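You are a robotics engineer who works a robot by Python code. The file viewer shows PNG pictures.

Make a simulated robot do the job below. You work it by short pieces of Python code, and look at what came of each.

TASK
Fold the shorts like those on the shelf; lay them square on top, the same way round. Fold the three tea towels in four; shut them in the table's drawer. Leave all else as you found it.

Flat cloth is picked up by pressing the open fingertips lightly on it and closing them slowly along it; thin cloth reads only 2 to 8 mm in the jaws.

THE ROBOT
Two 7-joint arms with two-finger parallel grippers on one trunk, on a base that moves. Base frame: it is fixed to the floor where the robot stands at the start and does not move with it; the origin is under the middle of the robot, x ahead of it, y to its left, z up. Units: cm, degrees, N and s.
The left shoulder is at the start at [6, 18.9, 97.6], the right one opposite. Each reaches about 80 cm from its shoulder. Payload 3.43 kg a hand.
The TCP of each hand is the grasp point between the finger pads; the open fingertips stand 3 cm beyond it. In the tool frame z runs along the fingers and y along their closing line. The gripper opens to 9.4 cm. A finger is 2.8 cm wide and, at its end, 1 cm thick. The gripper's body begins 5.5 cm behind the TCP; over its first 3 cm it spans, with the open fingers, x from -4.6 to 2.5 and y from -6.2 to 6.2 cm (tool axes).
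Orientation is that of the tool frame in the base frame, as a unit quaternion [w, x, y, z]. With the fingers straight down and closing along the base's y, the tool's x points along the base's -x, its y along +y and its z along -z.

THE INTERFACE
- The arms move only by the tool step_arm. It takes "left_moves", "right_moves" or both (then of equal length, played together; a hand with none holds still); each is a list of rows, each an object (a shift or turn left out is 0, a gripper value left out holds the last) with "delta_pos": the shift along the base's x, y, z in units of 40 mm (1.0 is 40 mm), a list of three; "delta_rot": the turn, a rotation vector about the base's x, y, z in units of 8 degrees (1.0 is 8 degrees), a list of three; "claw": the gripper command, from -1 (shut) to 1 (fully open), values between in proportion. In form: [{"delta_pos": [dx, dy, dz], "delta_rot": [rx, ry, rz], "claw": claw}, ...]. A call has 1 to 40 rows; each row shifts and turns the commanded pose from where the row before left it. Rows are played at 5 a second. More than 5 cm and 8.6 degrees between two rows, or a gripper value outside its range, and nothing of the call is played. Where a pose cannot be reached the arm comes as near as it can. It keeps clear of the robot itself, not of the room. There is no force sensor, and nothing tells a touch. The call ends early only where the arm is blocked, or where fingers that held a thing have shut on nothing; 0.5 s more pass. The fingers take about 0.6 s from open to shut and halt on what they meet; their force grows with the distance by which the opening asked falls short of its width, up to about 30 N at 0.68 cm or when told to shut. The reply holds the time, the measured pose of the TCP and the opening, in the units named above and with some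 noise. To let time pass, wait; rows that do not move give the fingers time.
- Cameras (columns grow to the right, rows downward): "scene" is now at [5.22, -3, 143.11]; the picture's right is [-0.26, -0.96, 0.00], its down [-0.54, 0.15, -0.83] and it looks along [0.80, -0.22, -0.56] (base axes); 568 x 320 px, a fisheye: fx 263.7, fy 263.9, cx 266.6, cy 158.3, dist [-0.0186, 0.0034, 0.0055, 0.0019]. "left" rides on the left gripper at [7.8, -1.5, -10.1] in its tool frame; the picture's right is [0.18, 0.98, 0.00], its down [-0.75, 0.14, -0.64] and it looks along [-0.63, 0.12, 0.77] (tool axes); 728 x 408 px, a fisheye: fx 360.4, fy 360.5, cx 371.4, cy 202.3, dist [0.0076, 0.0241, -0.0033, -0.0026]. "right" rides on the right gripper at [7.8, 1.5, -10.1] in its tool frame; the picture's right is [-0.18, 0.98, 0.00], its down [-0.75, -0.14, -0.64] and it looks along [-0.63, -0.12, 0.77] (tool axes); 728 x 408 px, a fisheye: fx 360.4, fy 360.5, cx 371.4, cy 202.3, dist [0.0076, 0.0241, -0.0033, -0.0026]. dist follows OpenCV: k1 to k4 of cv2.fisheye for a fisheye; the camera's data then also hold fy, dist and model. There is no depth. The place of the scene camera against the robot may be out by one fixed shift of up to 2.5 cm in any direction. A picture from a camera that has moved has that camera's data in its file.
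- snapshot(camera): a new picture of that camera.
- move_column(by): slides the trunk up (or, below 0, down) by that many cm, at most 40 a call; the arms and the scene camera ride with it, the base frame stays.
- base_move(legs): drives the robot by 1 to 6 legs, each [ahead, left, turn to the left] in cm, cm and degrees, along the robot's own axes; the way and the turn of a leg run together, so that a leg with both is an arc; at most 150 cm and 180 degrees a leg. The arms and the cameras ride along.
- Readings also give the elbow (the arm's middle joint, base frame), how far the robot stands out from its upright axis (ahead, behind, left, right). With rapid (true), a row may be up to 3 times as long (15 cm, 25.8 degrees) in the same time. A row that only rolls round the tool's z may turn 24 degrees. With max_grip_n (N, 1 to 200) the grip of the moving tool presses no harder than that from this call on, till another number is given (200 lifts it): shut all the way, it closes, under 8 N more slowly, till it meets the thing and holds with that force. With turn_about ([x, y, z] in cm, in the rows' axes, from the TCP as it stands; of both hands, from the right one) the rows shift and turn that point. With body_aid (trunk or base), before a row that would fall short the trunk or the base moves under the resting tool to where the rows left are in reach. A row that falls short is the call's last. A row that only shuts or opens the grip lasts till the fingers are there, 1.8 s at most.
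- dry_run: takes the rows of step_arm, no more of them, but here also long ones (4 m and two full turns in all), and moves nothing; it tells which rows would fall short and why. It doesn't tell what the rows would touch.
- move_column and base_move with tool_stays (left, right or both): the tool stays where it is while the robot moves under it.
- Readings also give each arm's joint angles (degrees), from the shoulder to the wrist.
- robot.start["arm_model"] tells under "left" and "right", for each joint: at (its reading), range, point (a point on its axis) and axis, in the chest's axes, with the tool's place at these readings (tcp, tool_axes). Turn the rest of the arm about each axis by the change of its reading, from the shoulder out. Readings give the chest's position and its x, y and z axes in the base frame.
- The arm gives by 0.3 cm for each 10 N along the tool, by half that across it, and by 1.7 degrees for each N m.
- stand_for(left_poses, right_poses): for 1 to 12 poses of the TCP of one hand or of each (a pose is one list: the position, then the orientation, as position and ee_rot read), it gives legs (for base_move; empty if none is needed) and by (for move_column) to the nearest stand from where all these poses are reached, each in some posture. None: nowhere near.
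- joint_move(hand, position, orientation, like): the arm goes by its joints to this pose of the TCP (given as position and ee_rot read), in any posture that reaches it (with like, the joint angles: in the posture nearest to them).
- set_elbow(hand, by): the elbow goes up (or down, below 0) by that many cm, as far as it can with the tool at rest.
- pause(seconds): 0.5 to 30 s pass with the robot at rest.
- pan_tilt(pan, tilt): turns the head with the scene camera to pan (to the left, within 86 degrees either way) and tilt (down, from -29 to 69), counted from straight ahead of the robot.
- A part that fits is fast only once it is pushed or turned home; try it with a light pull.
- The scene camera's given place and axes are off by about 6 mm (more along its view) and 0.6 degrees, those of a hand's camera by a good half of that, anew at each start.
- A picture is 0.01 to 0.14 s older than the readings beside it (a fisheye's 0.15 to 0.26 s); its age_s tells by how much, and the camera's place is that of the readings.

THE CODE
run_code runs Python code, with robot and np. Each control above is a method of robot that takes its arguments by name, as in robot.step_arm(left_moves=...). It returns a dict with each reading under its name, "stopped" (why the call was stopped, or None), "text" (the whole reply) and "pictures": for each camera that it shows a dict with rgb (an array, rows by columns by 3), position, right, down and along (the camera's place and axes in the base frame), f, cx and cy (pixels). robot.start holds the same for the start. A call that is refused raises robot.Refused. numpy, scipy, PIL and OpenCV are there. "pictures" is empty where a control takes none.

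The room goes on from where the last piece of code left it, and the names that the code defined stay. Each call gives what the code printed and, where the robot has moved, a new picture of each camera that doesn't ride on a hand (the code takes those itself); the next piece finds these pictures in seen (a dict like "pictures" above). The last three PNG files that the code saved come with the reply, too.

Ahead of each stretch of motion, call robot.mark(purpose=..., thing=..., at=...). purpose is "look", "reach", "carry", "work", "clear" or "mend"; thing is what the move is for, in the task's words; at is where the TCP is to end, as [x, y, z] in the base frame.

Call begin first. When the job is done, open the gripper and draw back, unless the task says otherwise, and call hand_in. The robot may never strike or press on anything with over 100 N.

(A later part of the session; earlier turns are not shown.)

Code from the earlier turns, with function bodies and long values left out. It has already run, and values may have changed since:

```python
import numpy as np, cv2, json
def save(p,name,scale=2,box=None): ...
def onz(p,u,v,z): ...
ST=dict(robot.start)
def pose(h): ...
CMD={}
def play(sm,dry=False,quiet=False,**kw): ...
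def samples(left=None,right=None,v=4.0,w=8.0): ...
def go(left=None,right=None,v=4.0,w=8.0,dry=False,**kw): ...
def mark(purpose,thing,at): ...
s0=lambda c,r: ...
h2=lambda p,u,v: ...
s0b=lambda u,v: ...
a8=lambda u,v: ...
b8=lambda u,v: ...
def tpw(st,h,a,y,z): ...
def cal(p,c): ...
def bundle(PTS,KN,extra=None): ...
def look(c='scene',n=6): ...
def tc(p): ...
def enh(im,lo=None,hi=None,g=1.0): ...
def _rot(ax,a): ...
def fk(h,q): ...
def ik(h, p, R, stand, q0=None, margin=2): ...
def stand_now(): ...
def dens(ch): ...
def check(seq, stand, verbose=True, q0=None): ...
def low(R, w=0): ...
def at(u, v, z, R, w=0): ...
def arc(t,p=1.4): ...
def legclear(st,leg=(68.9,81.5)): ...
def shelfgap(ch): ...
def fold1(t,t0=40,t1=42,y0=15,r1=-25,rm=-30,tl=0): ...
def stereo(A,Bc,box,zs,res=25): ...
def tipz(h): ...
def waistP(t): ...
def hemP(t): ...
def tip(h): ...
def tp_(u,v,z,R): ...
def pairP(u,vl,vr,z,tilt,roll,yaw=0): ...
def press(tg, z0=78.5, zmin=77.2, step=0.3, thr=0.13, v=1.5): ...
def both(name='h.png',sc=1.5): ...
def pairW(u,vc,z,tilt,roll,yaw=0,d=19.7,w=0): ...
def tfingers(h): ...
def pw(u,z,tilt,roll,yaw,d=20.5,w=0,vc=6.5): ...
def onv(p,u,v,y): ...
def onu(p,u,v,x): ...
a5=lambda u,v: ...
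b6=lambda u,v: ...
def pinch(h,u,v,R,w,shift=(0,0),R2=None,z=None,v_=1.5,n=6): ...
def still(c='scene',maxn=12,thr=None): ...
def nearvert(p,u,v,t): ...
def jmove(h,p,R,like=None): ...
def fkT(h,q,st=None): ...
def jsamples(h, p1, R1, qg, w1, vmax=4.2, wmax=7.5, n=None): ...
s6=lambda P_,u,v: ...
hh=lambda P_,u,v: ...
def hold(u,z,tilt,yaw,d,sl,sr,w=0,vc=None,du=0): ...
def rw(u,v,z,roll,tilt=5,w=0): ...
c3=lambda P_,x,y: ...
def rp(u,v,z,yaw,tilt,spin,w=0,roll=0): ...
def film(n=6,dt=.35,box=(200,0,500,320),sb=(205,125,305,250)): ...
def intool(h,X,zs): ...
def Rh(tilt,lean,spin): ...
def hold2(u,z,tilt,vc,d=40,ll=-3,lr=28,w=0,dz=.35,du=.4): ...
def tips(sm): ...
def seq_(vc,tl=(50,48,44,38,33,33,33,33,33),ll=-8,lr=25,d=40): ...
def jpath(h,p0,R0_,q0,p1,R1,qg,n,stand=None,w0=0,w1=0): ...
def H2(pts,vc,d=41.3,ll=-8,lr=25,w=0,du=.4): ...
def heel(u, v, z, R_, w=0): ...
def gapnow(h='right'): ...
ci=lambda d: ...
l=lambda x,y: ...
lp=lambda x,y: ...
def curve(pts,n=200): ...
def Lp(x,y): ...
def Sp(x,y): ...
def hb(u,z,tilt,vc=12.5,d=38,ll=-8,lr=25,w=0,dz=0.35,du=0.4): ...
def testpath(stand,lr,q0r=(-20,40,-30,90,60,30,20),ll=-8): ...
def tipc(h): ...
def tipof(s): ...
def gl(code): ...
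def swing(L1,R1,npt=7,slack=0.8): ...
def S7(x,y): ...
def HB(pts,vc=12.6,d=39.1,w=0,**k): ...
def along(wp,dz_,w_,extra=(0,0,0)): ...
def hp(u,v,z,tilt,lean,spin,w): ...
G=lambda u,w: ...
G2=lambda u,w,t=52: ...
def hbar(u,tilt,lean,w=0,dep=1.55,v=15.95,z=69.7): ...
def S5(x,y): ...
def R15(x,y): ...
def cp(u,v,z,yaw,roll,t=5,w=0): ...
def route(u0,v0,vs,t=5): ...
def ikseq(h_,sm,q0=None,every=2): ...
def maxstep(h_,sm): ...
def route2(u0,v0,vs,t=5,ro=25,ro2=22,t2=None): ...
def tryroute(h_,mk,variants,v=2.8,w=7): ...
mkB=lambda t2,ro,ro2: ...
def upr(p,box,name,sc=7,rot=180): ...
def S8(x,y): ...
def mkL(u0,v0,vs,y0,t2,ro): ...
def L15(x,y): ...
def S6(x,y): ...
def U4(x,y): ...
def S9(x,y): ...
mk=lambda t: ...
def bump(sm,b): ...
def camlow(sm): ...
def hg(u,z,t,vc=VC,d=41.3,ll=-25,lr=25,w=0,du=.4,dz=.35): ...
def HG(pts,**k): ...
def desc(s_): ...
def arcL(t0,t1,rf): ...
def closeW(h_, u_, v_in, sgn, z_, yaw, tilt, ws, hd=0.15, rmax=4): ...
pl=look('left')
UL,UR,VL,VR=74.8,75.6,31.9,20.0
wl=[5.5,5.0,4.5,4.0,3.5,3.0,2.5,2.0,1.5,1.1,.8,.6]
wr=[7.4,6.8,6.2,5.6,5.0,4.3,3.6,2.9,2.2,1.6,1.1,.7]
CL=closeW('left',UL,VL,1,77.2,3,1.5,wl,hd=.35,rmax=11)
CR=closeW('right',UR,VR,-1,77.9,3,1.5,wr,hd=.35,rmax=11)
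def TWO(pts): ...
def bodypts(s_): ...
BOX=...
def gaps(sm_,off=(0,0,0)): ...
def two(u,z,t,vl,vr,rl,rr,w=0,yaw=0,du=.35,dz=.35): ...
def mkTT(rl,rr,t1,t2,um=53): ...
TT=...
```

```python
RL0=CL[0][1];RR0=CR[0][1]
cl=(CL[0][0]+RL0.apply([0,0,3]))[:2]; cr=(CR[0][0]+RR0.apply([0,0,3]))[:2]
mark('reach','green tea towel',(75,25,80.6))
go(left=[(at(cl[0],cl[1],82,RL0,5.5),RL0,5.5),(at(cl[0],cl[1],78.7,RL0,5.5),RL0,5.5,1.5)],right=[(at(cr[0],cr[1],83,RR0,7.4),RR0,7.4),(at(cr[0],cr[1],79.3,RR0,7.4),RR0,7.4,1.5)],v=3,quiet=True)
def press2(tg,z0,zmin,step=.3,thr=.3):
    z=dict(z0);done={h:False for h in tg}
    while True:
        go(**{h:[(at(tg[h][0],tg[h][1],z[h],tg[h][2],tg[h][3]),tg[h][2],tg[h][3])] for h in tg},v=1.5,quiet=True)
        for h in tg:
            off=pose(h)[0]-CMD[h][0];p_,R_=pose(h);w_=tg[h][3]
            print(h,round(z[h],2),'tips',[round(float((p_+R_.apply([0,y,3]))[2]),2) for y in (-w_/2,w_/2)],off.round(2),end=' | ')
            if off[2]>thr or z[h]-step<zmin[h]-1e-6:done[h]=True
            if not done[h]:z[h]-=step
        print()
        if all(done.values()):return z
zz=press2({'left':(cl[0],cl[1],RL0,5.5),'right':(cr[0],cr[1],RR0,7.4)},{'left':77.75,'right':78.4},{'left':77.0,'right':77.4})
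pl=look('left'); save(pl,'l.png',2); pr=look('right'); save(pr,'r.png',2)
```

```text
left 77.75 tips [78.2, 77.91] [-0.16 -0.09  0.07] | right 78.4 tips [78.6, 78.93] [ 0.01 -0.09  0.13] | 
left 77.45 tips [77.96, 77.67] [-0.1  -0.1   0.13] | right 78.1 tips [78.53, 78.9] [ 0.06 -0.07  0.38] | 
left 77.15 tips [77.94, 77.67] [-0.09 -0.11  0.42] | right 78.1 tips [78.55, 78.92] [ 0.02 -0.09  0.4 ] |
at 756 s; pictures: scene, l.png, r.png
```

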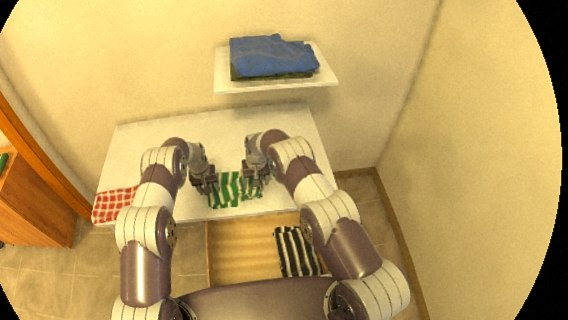

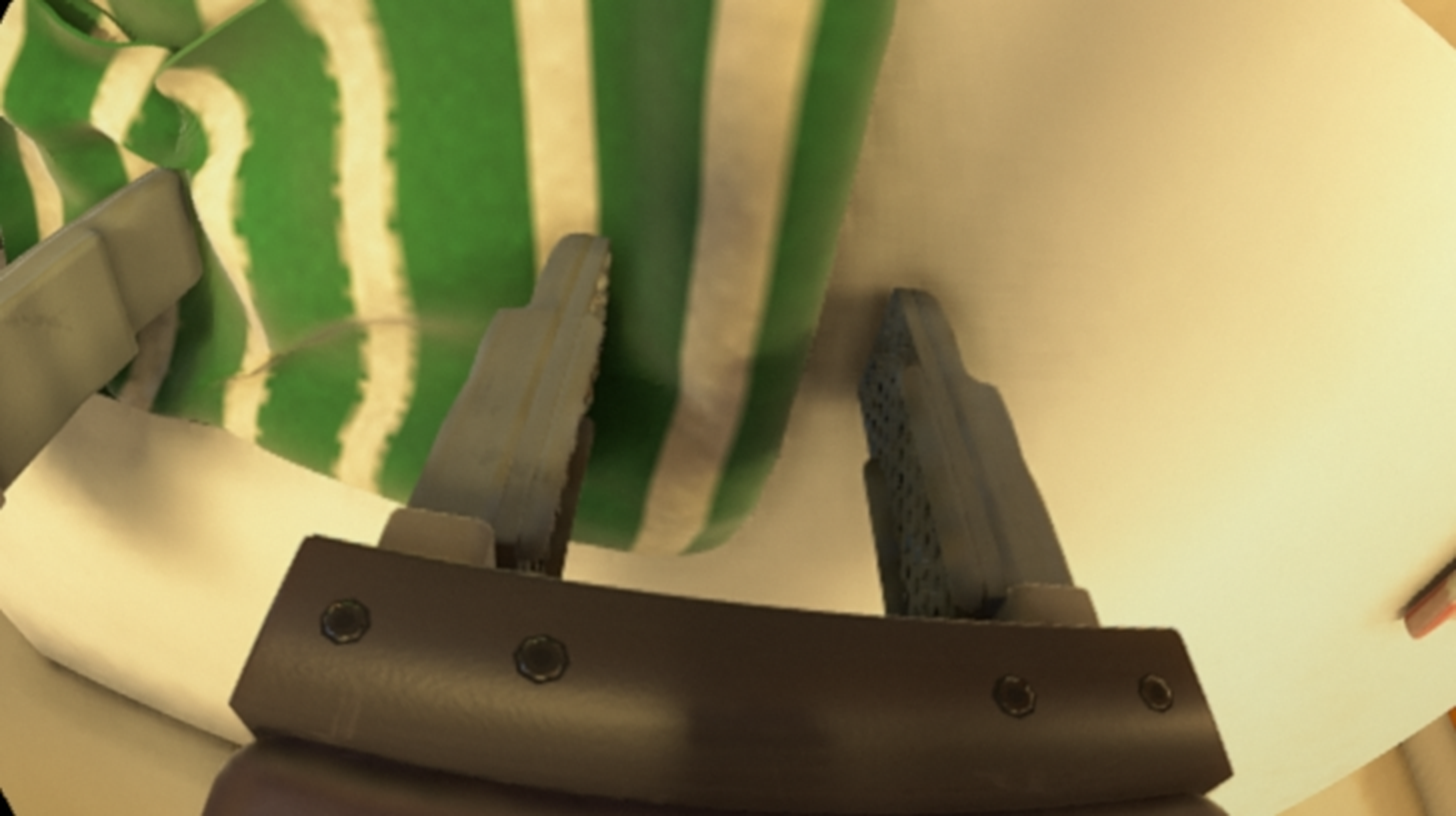

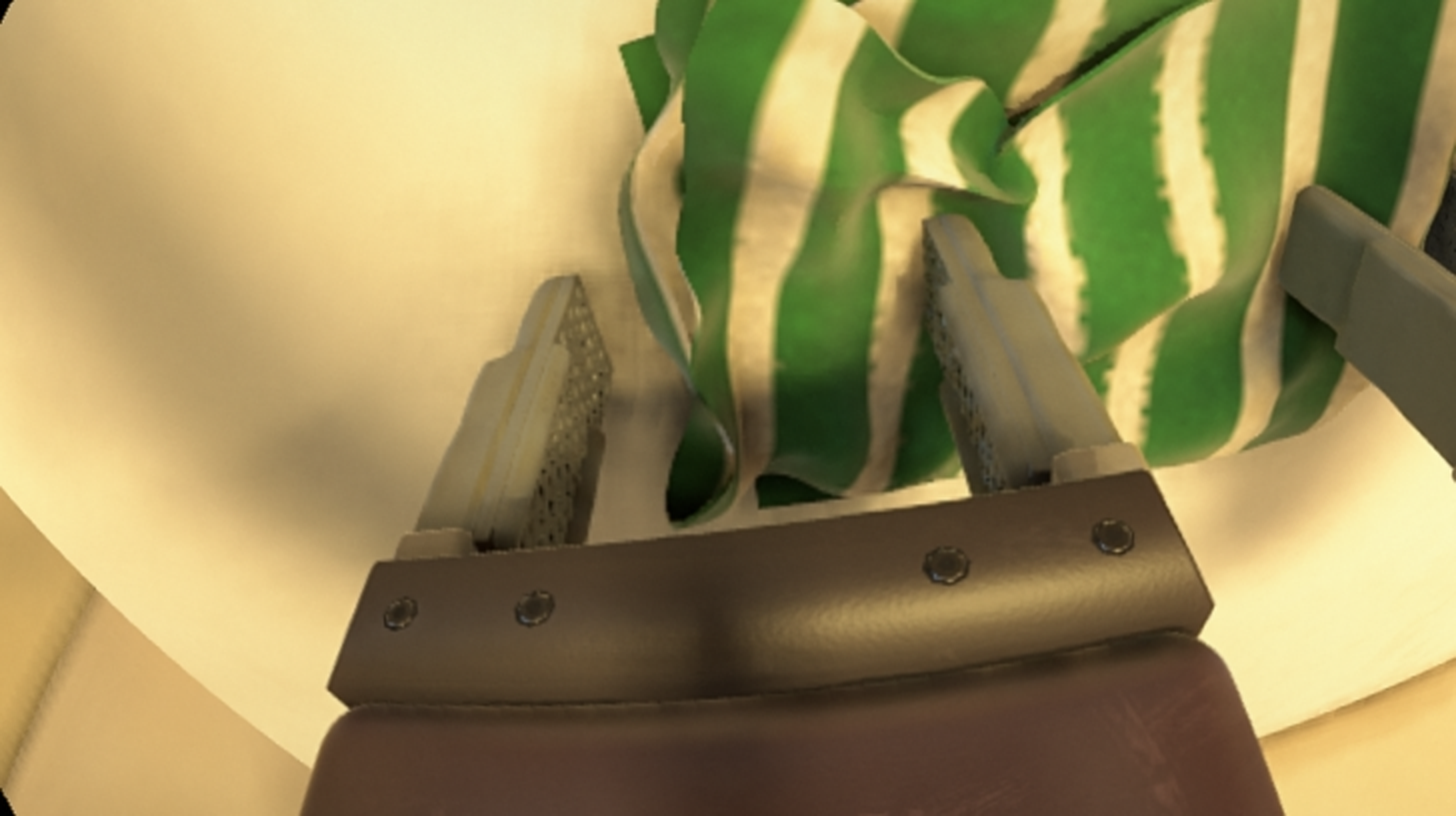

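```python
CL=closeW('left',UL,VL,1,77.15,3,1.5,wl,hd=.3,rmax=11); CR=closeW('right',UR,VR,-1,77.95,3,1.5,wr,hd=.52,rmax=12)
def tips(h):
    p_,R_=pose(h);w_=ST[h+'_gripper_width'];return [round(float((p_+R_.apply([0,y,3]))[2]),2) for y in (-w_/2,w_/2)]
go(left=CL[1:3],right=CR[1:3]); print(tips('left'),tips('right'))
pr=look('right'); save(pr,'r.png',2)
```

```text
left [74.66 34.22 80.77] off [ 0.07 -0.08  0.41] 0.3 w 4.44 q [-4.8, 76.9, 11.5, 52.4, 4.9, 37.4, 3.9]
right [75.78 16.56 81.68] off [ 0.09 -0.13  0.41] 0.5 w 5.92 q [-14.3, 89.5, -8.0, 52.8, 4.9, 43.4, 7.5]
[77.9, 77.65] [78.49, 78.88]
at 756 s; pictures: scene, r.png
```

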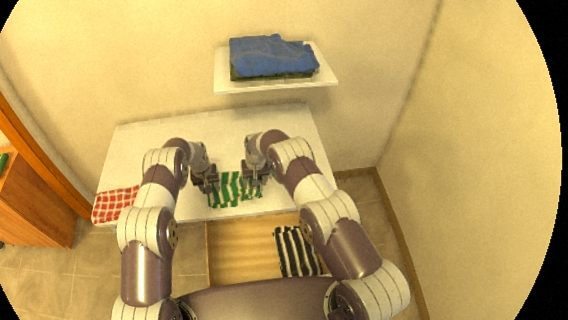

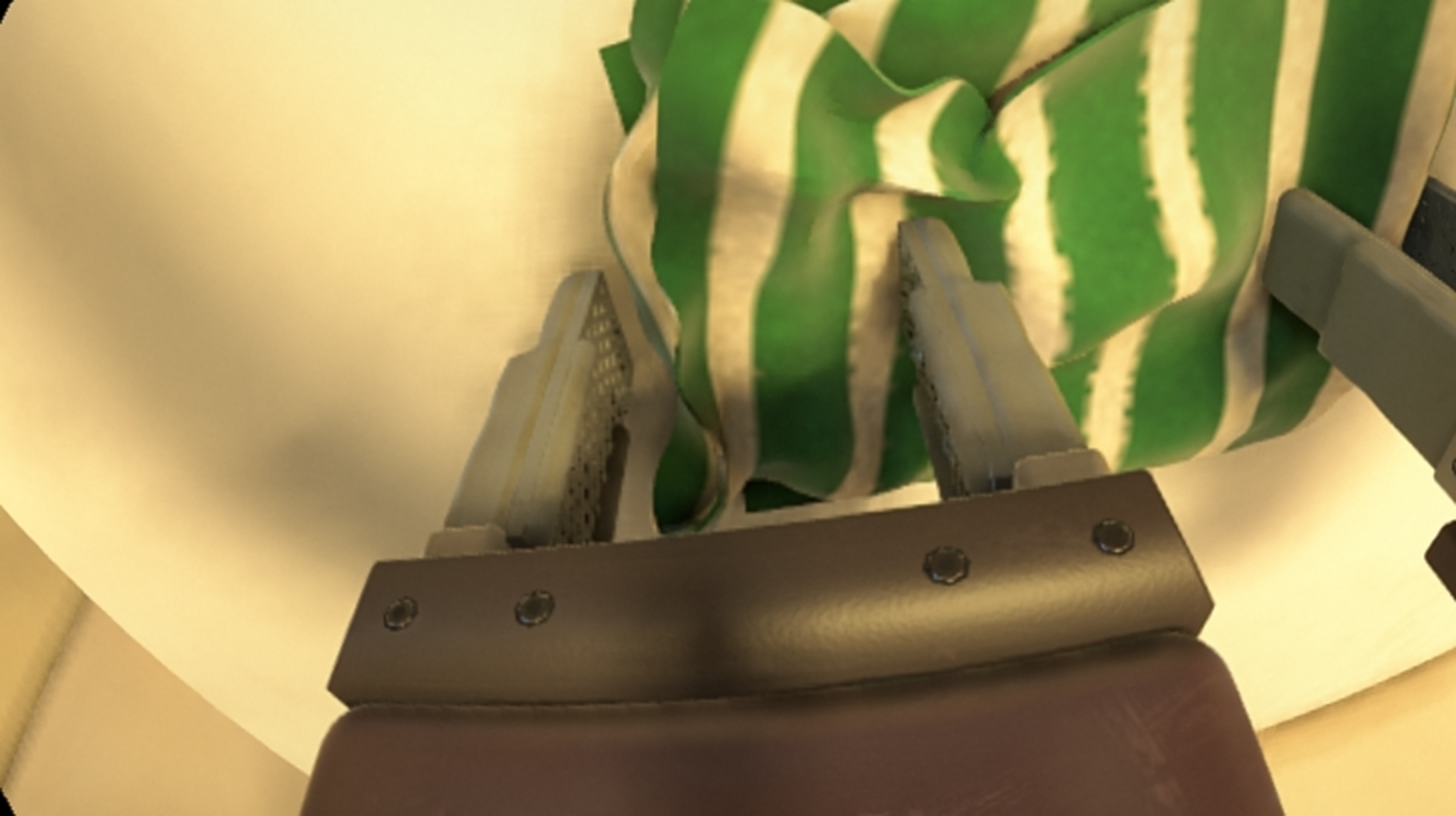

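```python
go(left=CL[3:7],right=CR[3:7]); print(tips('left'),tips('right'))
pr0=look('right'); save(pr0,'r0.png',2)
go(left=CL[7:]+[(None,None,0,None,1)],right=CR[7:]+[(None,None,0,None,1)]); print(tips('left'),tips('right'))
pl=look('left'); save(pl,'l.png',2); pr=look('right'); save(pr,'r.png',2)
```

```text
left [74.72 33.33 80.8 ] off [ 0.07 -0.07  0.43] 0.2 w 2.52 q [-5.2, 77.0, 11.6, 52.2, 7.6, 37.3, 2.1]
right [75.74 17.66 81.68] off [ 0.11 -0.2   0.4 ] 0.6 w 3.36 q [-14.6, 89.9, -8.0, 52.0, 8.1, 43.7, 5.8]
[77.92, 77.71] [78.52, 78.87]
left [74.72 32.74 80.76] off [ 0.04 -0.02  0.38] 0.4 w 0.38 q [-3.4, 76.9, 12.5, 51.8, 18.0, 37.4, -7.9]
right [75.65 18.83 81.71] off [ 0.08 -0.19  0.51] 0.2 w 0.66 q [-13.7, 89.8, -7.4, 52.2, 16.9, 42.9, -1.6]
[77.85, 77.78] [78.71, 78.84]
at 759 s; pictures: scene, r0.png, l.png, r.png
```

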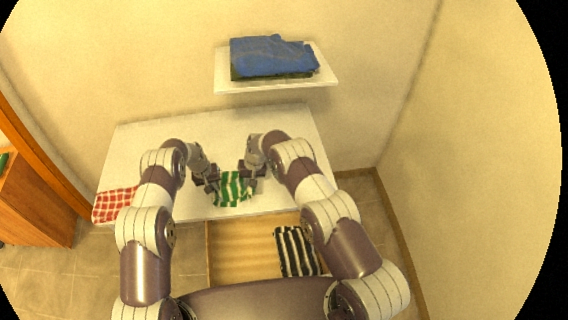

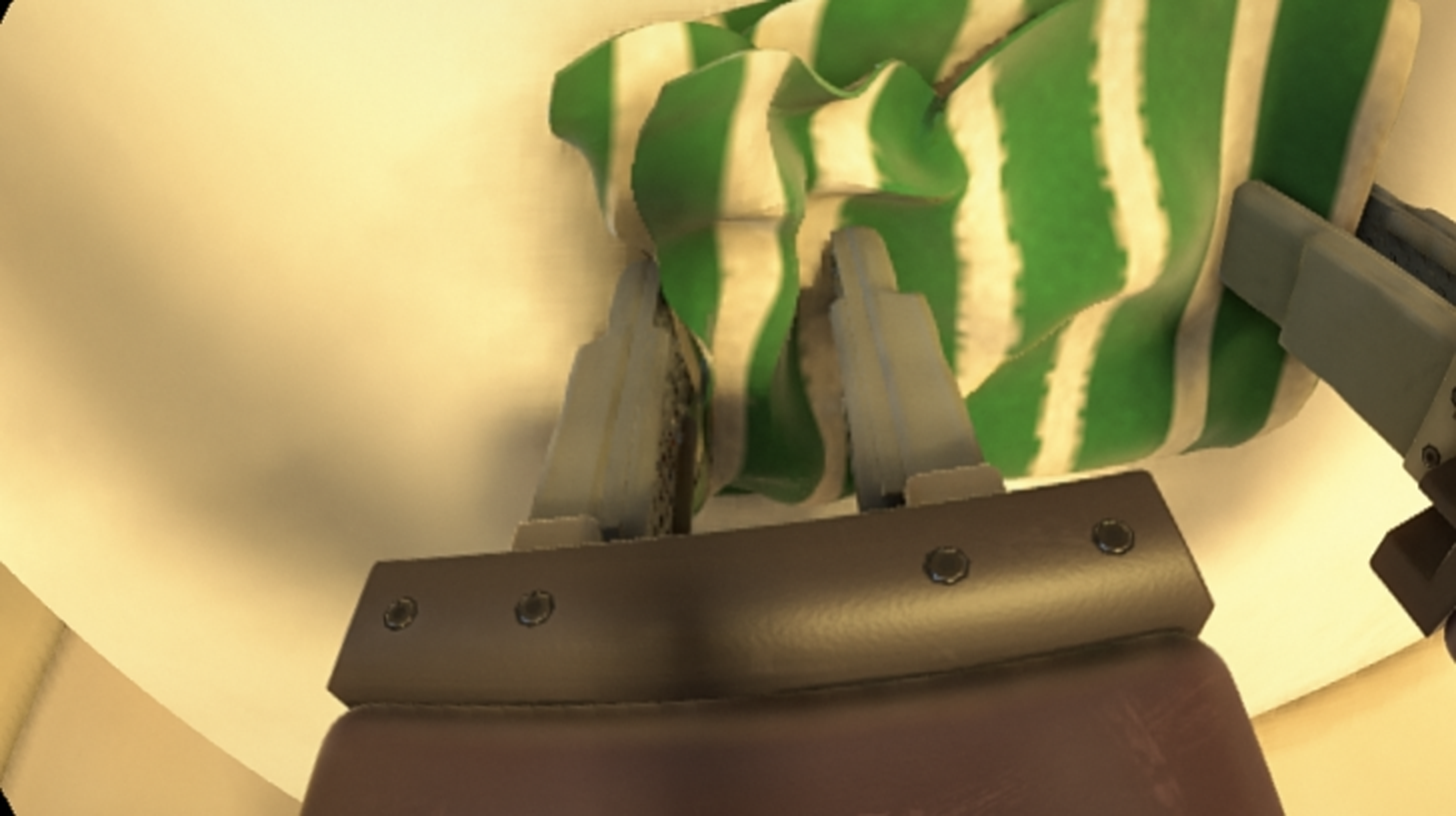

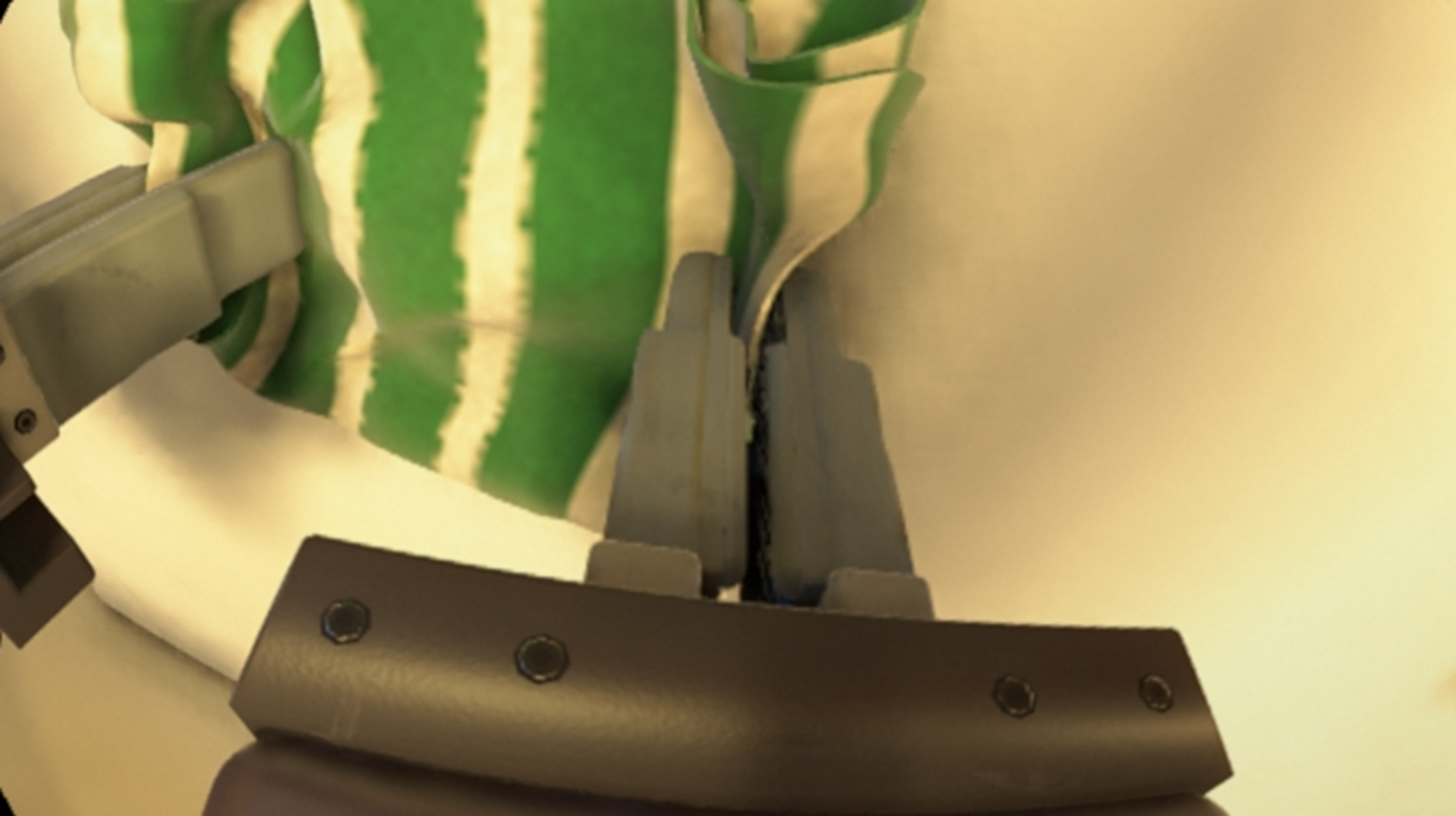

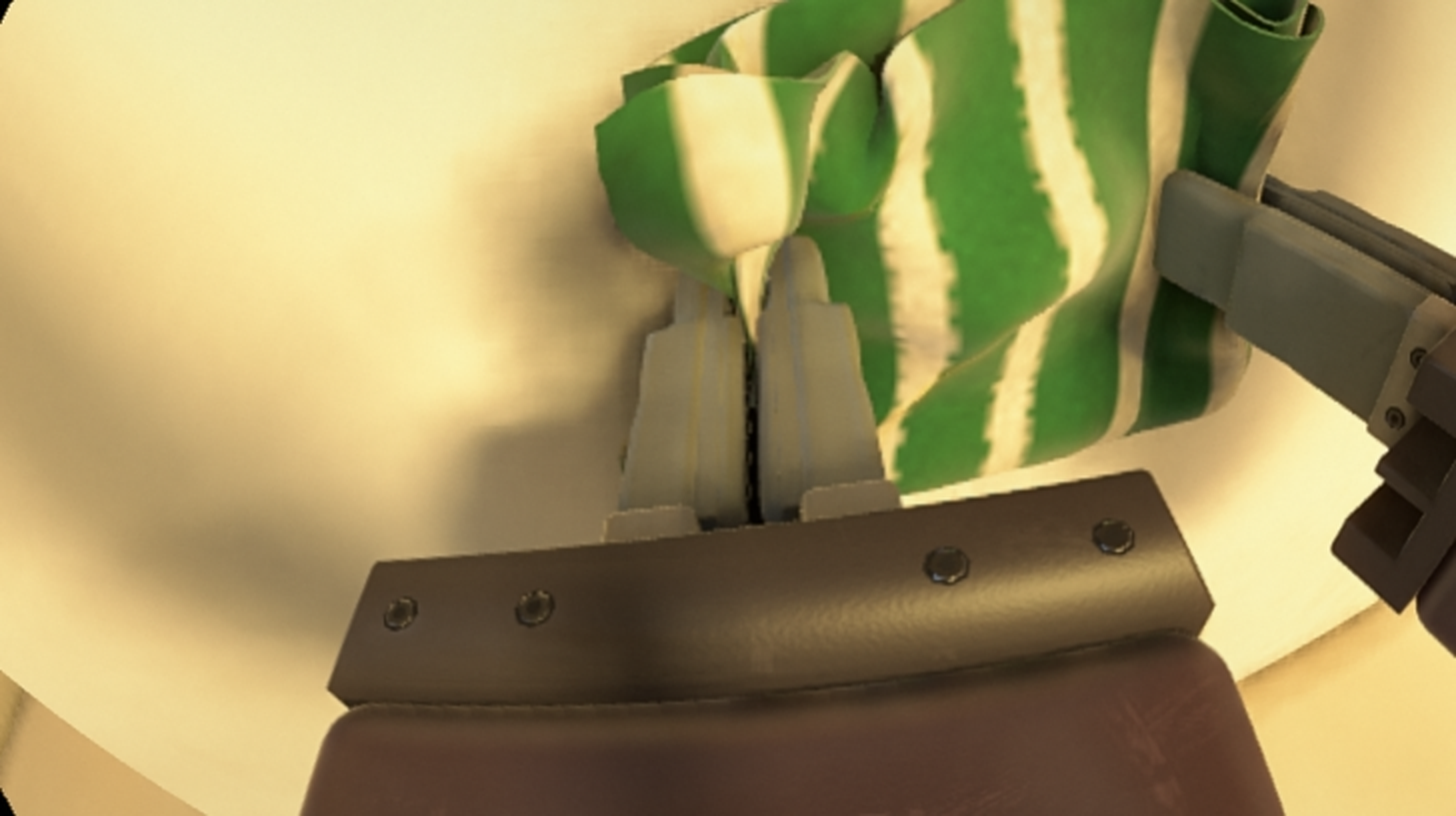

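```python
mark('carry','green tea towel',(61.4,24,71.5))
TT=TWO([(74.6,84,5,31.5,20.2,-12,16,0,2)])
go(**TT,v=1.5,w=4)
pl=look('left'); save(pl,'l.png',2); pr=look('right'); save(pr,'r.png',2)
ps=look('scene',12); upr(ps,(180,140,290,225),'s.png',10,0)
```

```text
left [73.94 32.01 86.62] off [-0.03 -0.11  0.05] 0.3 w 0.38 q [-4.1, 61.5, 18.0, 64.3, 22.0, 31.8, -11.6]
right [74.77 19.24 87.2 ] off [ 0.05 -0.13 -0.02] 0.6 w 0.66 q [-13.3, 74.2, -2.9, 69.0, 25.8, 34.2, -8.7]
at 761 s; pictures: scene, l.png, r.png, s.png
```

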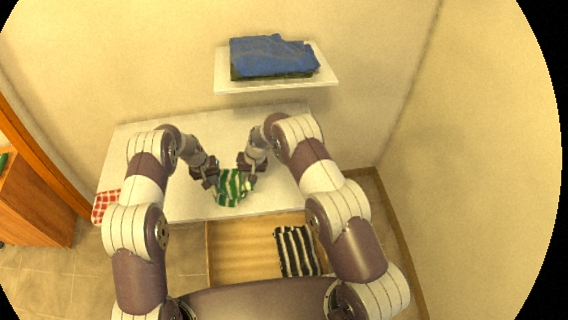

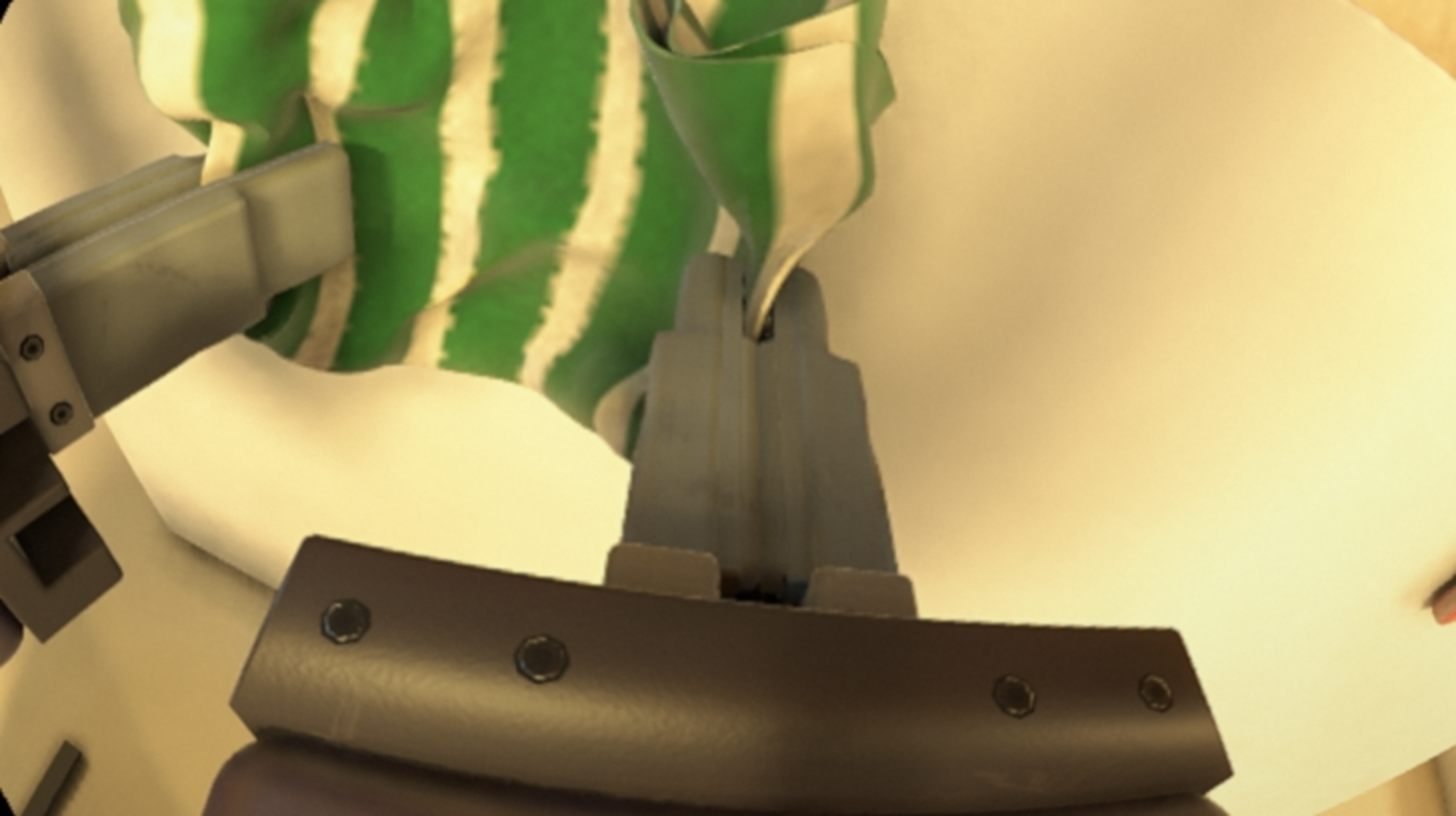

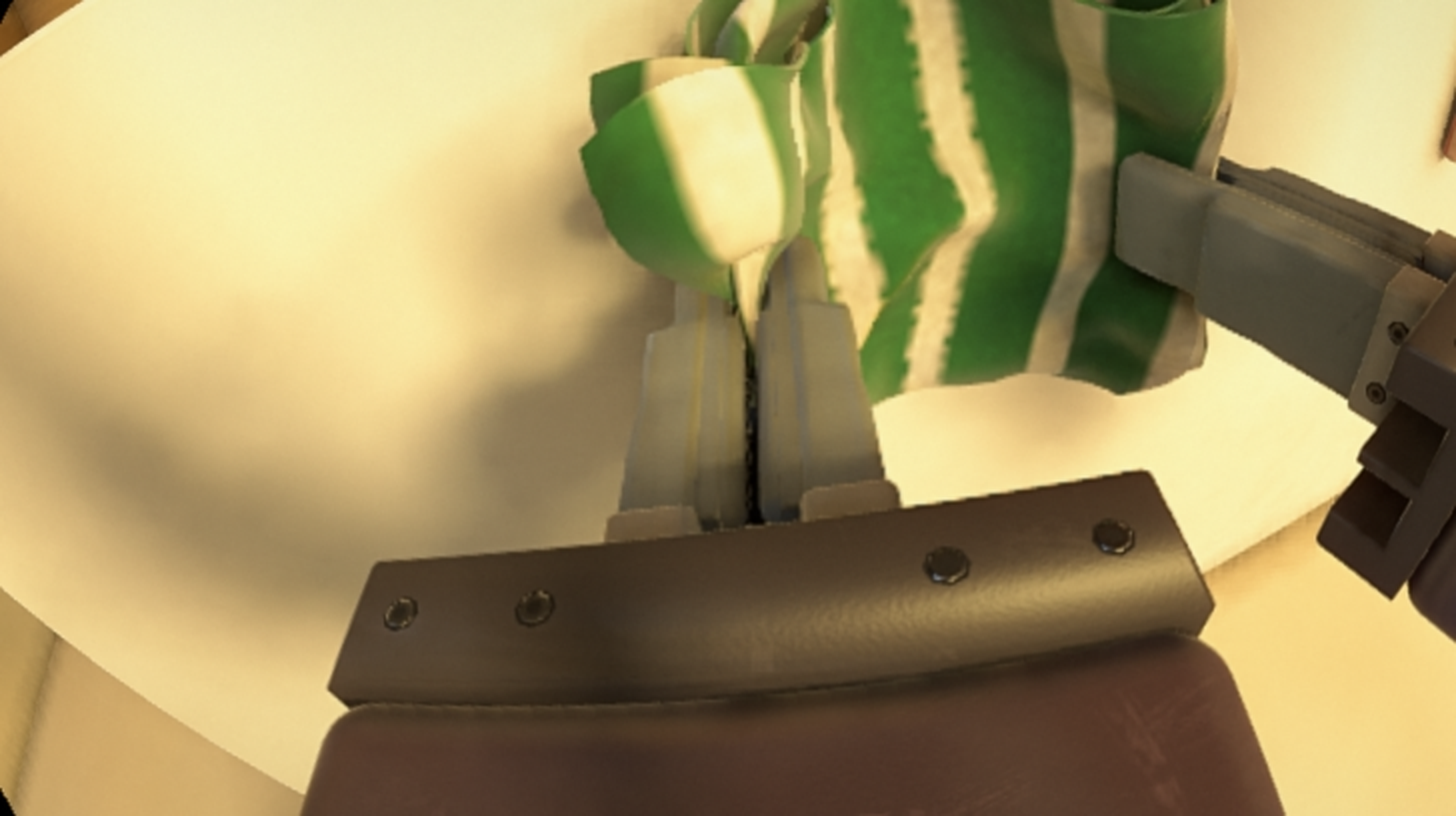

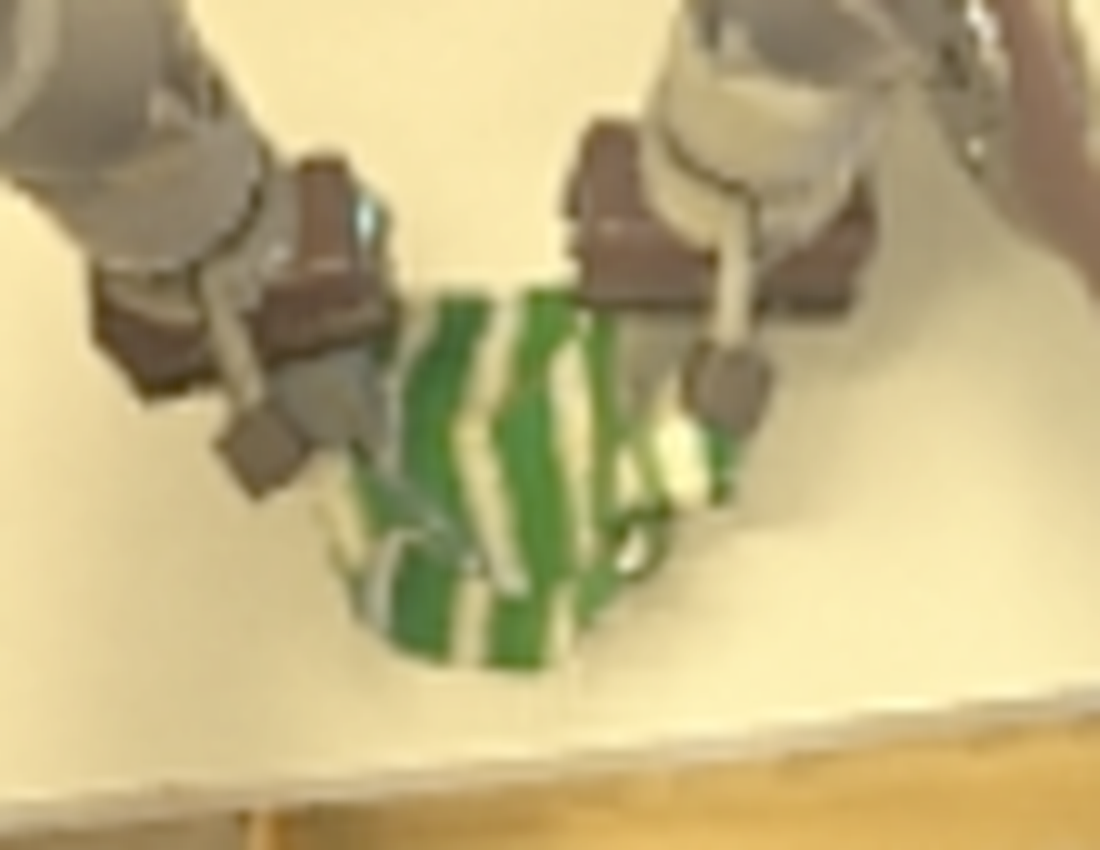

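```python
rl,rr=0,28
TT=TWO([(64,87,8,30.5,19.3,-5,22,0,1),(53,85,12,29.6,18.4,rl,rr),(52.5,77,15,29.4,18.2,rl,rr)])
TT2=TWO([(53.5,73.5,17,29.4,18.2,rl,rr),(57,71.5,20,29.4,18.2,rl,rr),(61.2,70.4,24,29.4,18.1,rl,rr),(61.4,68.7,24,29.5,17.9,rl,rr)])
r=go(left=TT['left']+TT2['left'],right=TT['right']+TT2['right'],v=2.2,w=5,dry=True)
if 'every row' in r['text']: go(**TT,v=2.2,w=5)
pl=look('left'); save(pl,'l.png',2); pr=look('right'); save(pr,'r.png',2)
ps=look('scene',12); upr(ps,(180,170,330,290),'s.png',8,0)
```

```text
dry 23 every row is in reach
left [51.41 29.3  79.55] off [ 0.04 -0.1   0.  ] 0.3 w 0.38 q [-24.1, 35.6, 60.9, 89.4, 17.4, -20.4, 7.1]
right [52.15 16.72 79.81] off [ 0.08 -0.12 -0.1 ] 0.4 w 0.66 q [-13.3, 27.1, 83.0, 69.7, 132.8, 31.0, -115.9]
at 765 s; pictures: scene, l.png, r.png, s.png
```

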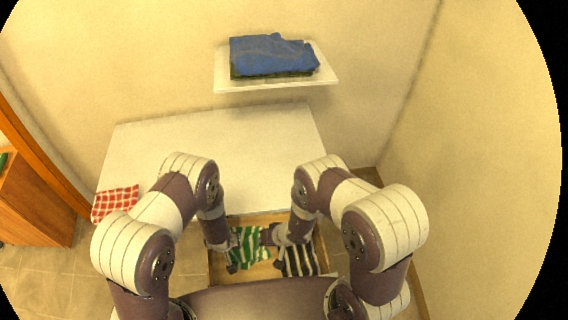

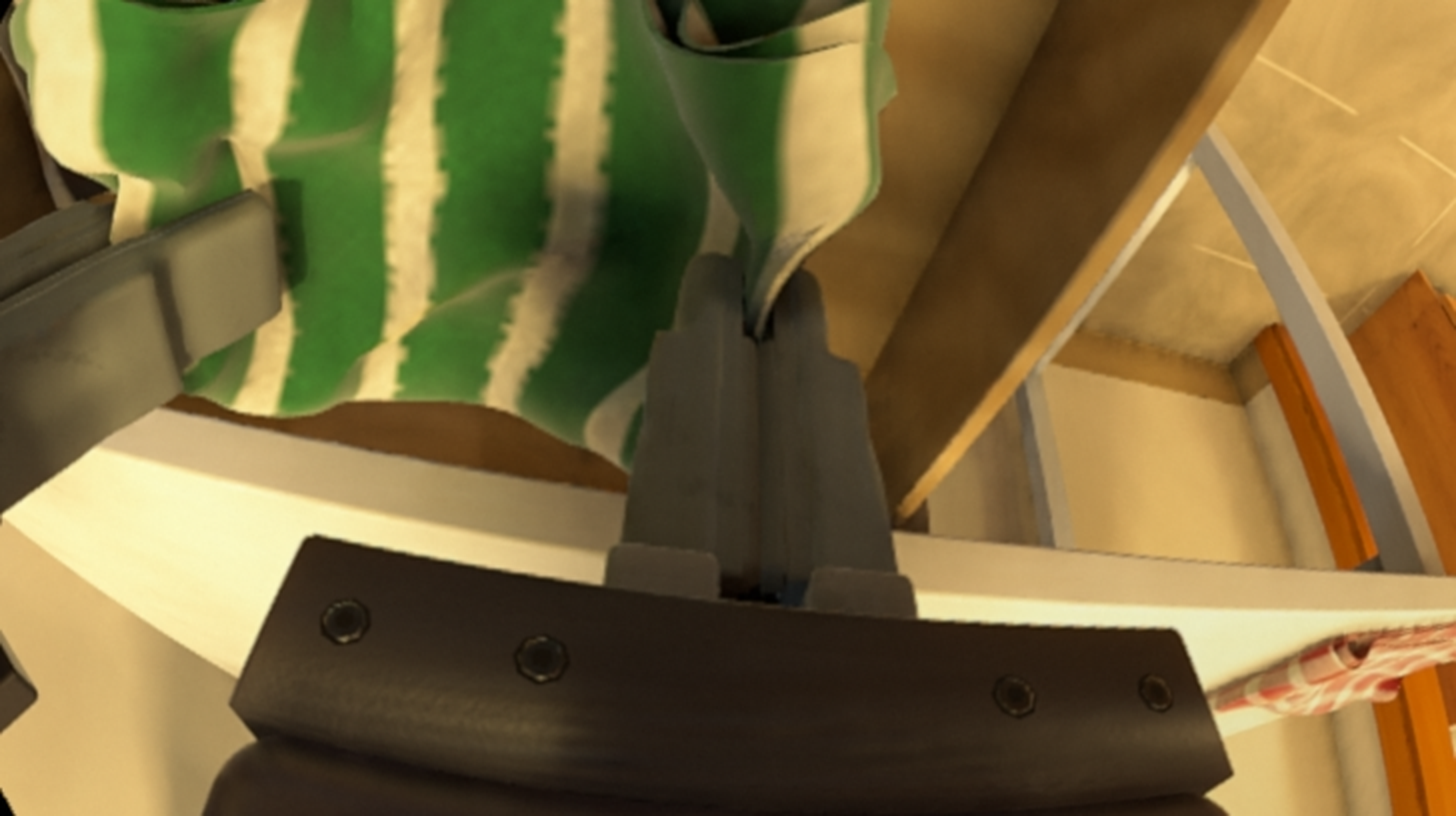

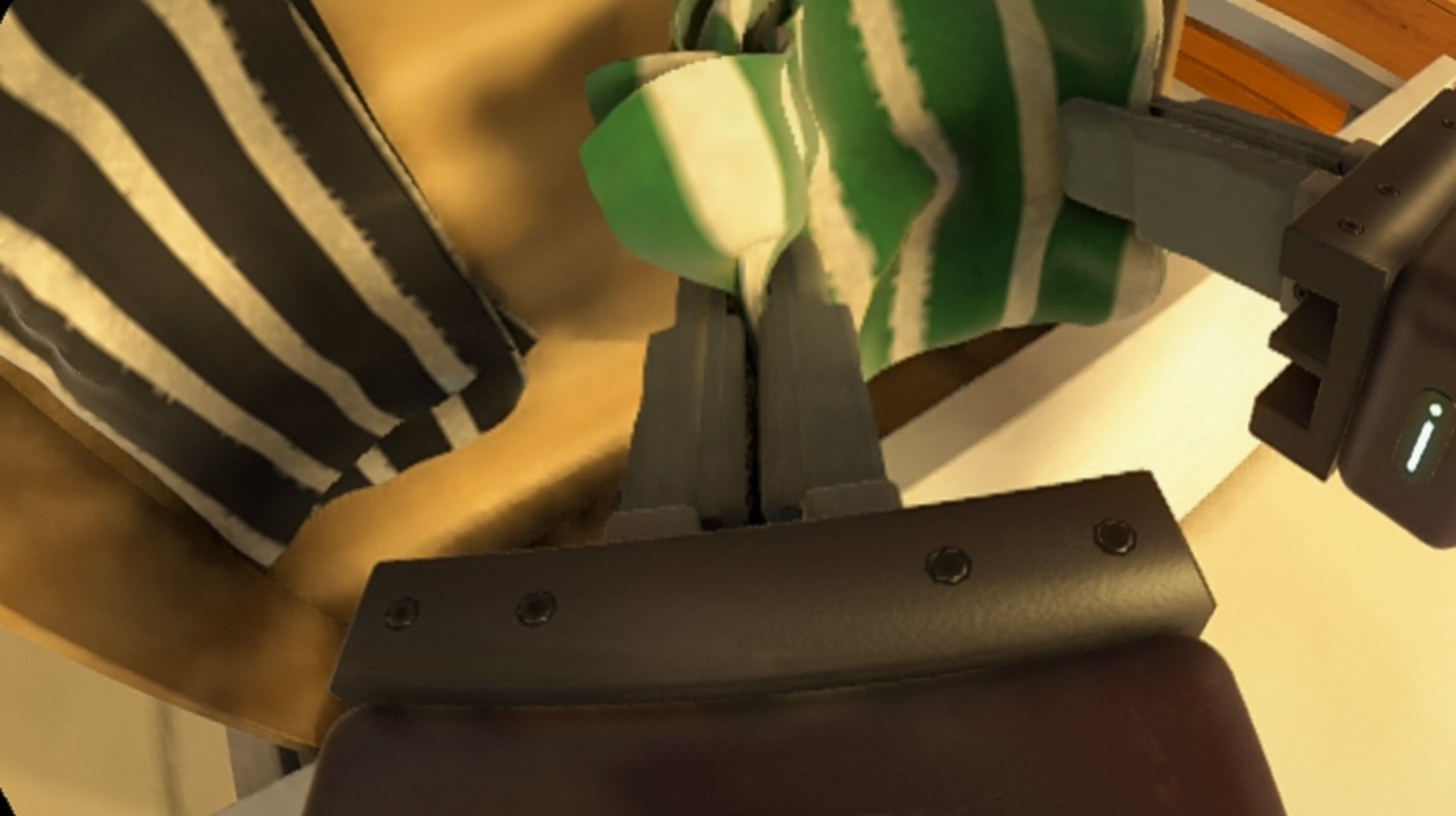

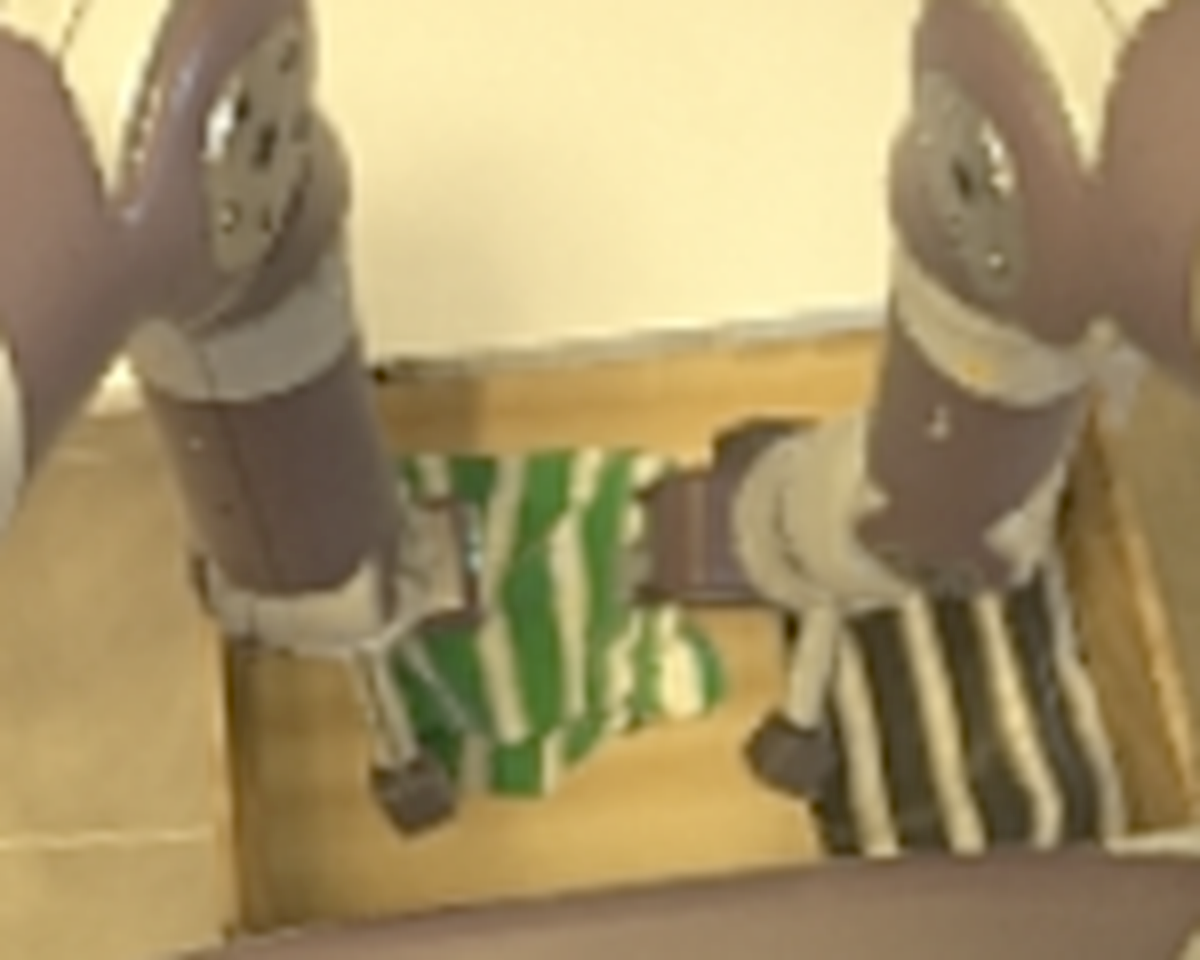

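```python
TT2=TWO([(53.5,73.5,17,29.4,18.2,rl,rr),(56.5,71,20,29.5,18.1,rl,rr),(60,69.6,23,29.6,17.9,rl,rr),(61.4,68.6,24,29.7,17.6,rl,rr)])
sm_=samples(TT2['left'],TT2['right'],1.8,4); print(gaps(sm_['left']),gaps(sm_['right'],(-.6,0,-.7)))
r=play(sm_,dry=True)
if 'every row' in r['text']: play(sm_)
pl=look('left'); save(pl,'l.png',2); pr=look('right'); save(pr,'r.png',2)
ps=look('scene',12); upr(ps,(180,170,330,290),'s.png',8,0)
```

```text
{'table': (1.5, 9), 'lwall': (1.6, 9), 'rwall': (28.0, 8), 'front': (7.1, 5)} {'table': (1.4, 9), 'lwall': (16.8, 9), 'rwall': (11.2, 9), 'front': (6.1, 4)}
dry 10 every row is in reach
left [59.83 29.59 70.98] off [ 0.   -0.11 -0.01] 0.1 w 0.38 q [-19.5, 61.1, 53.8, 65.4, 19.4, -24.4, 0.2]
right [60.58 16.27 71.35] off [ 0.05 -0.04 -0.02] 0.2 w 0.66 q [-11.0, 57.5, 74.6, 40.7, 137.7, 30.6, -119.2]
at 768 s; pictures: scene, l.png, r.png, s.png
```

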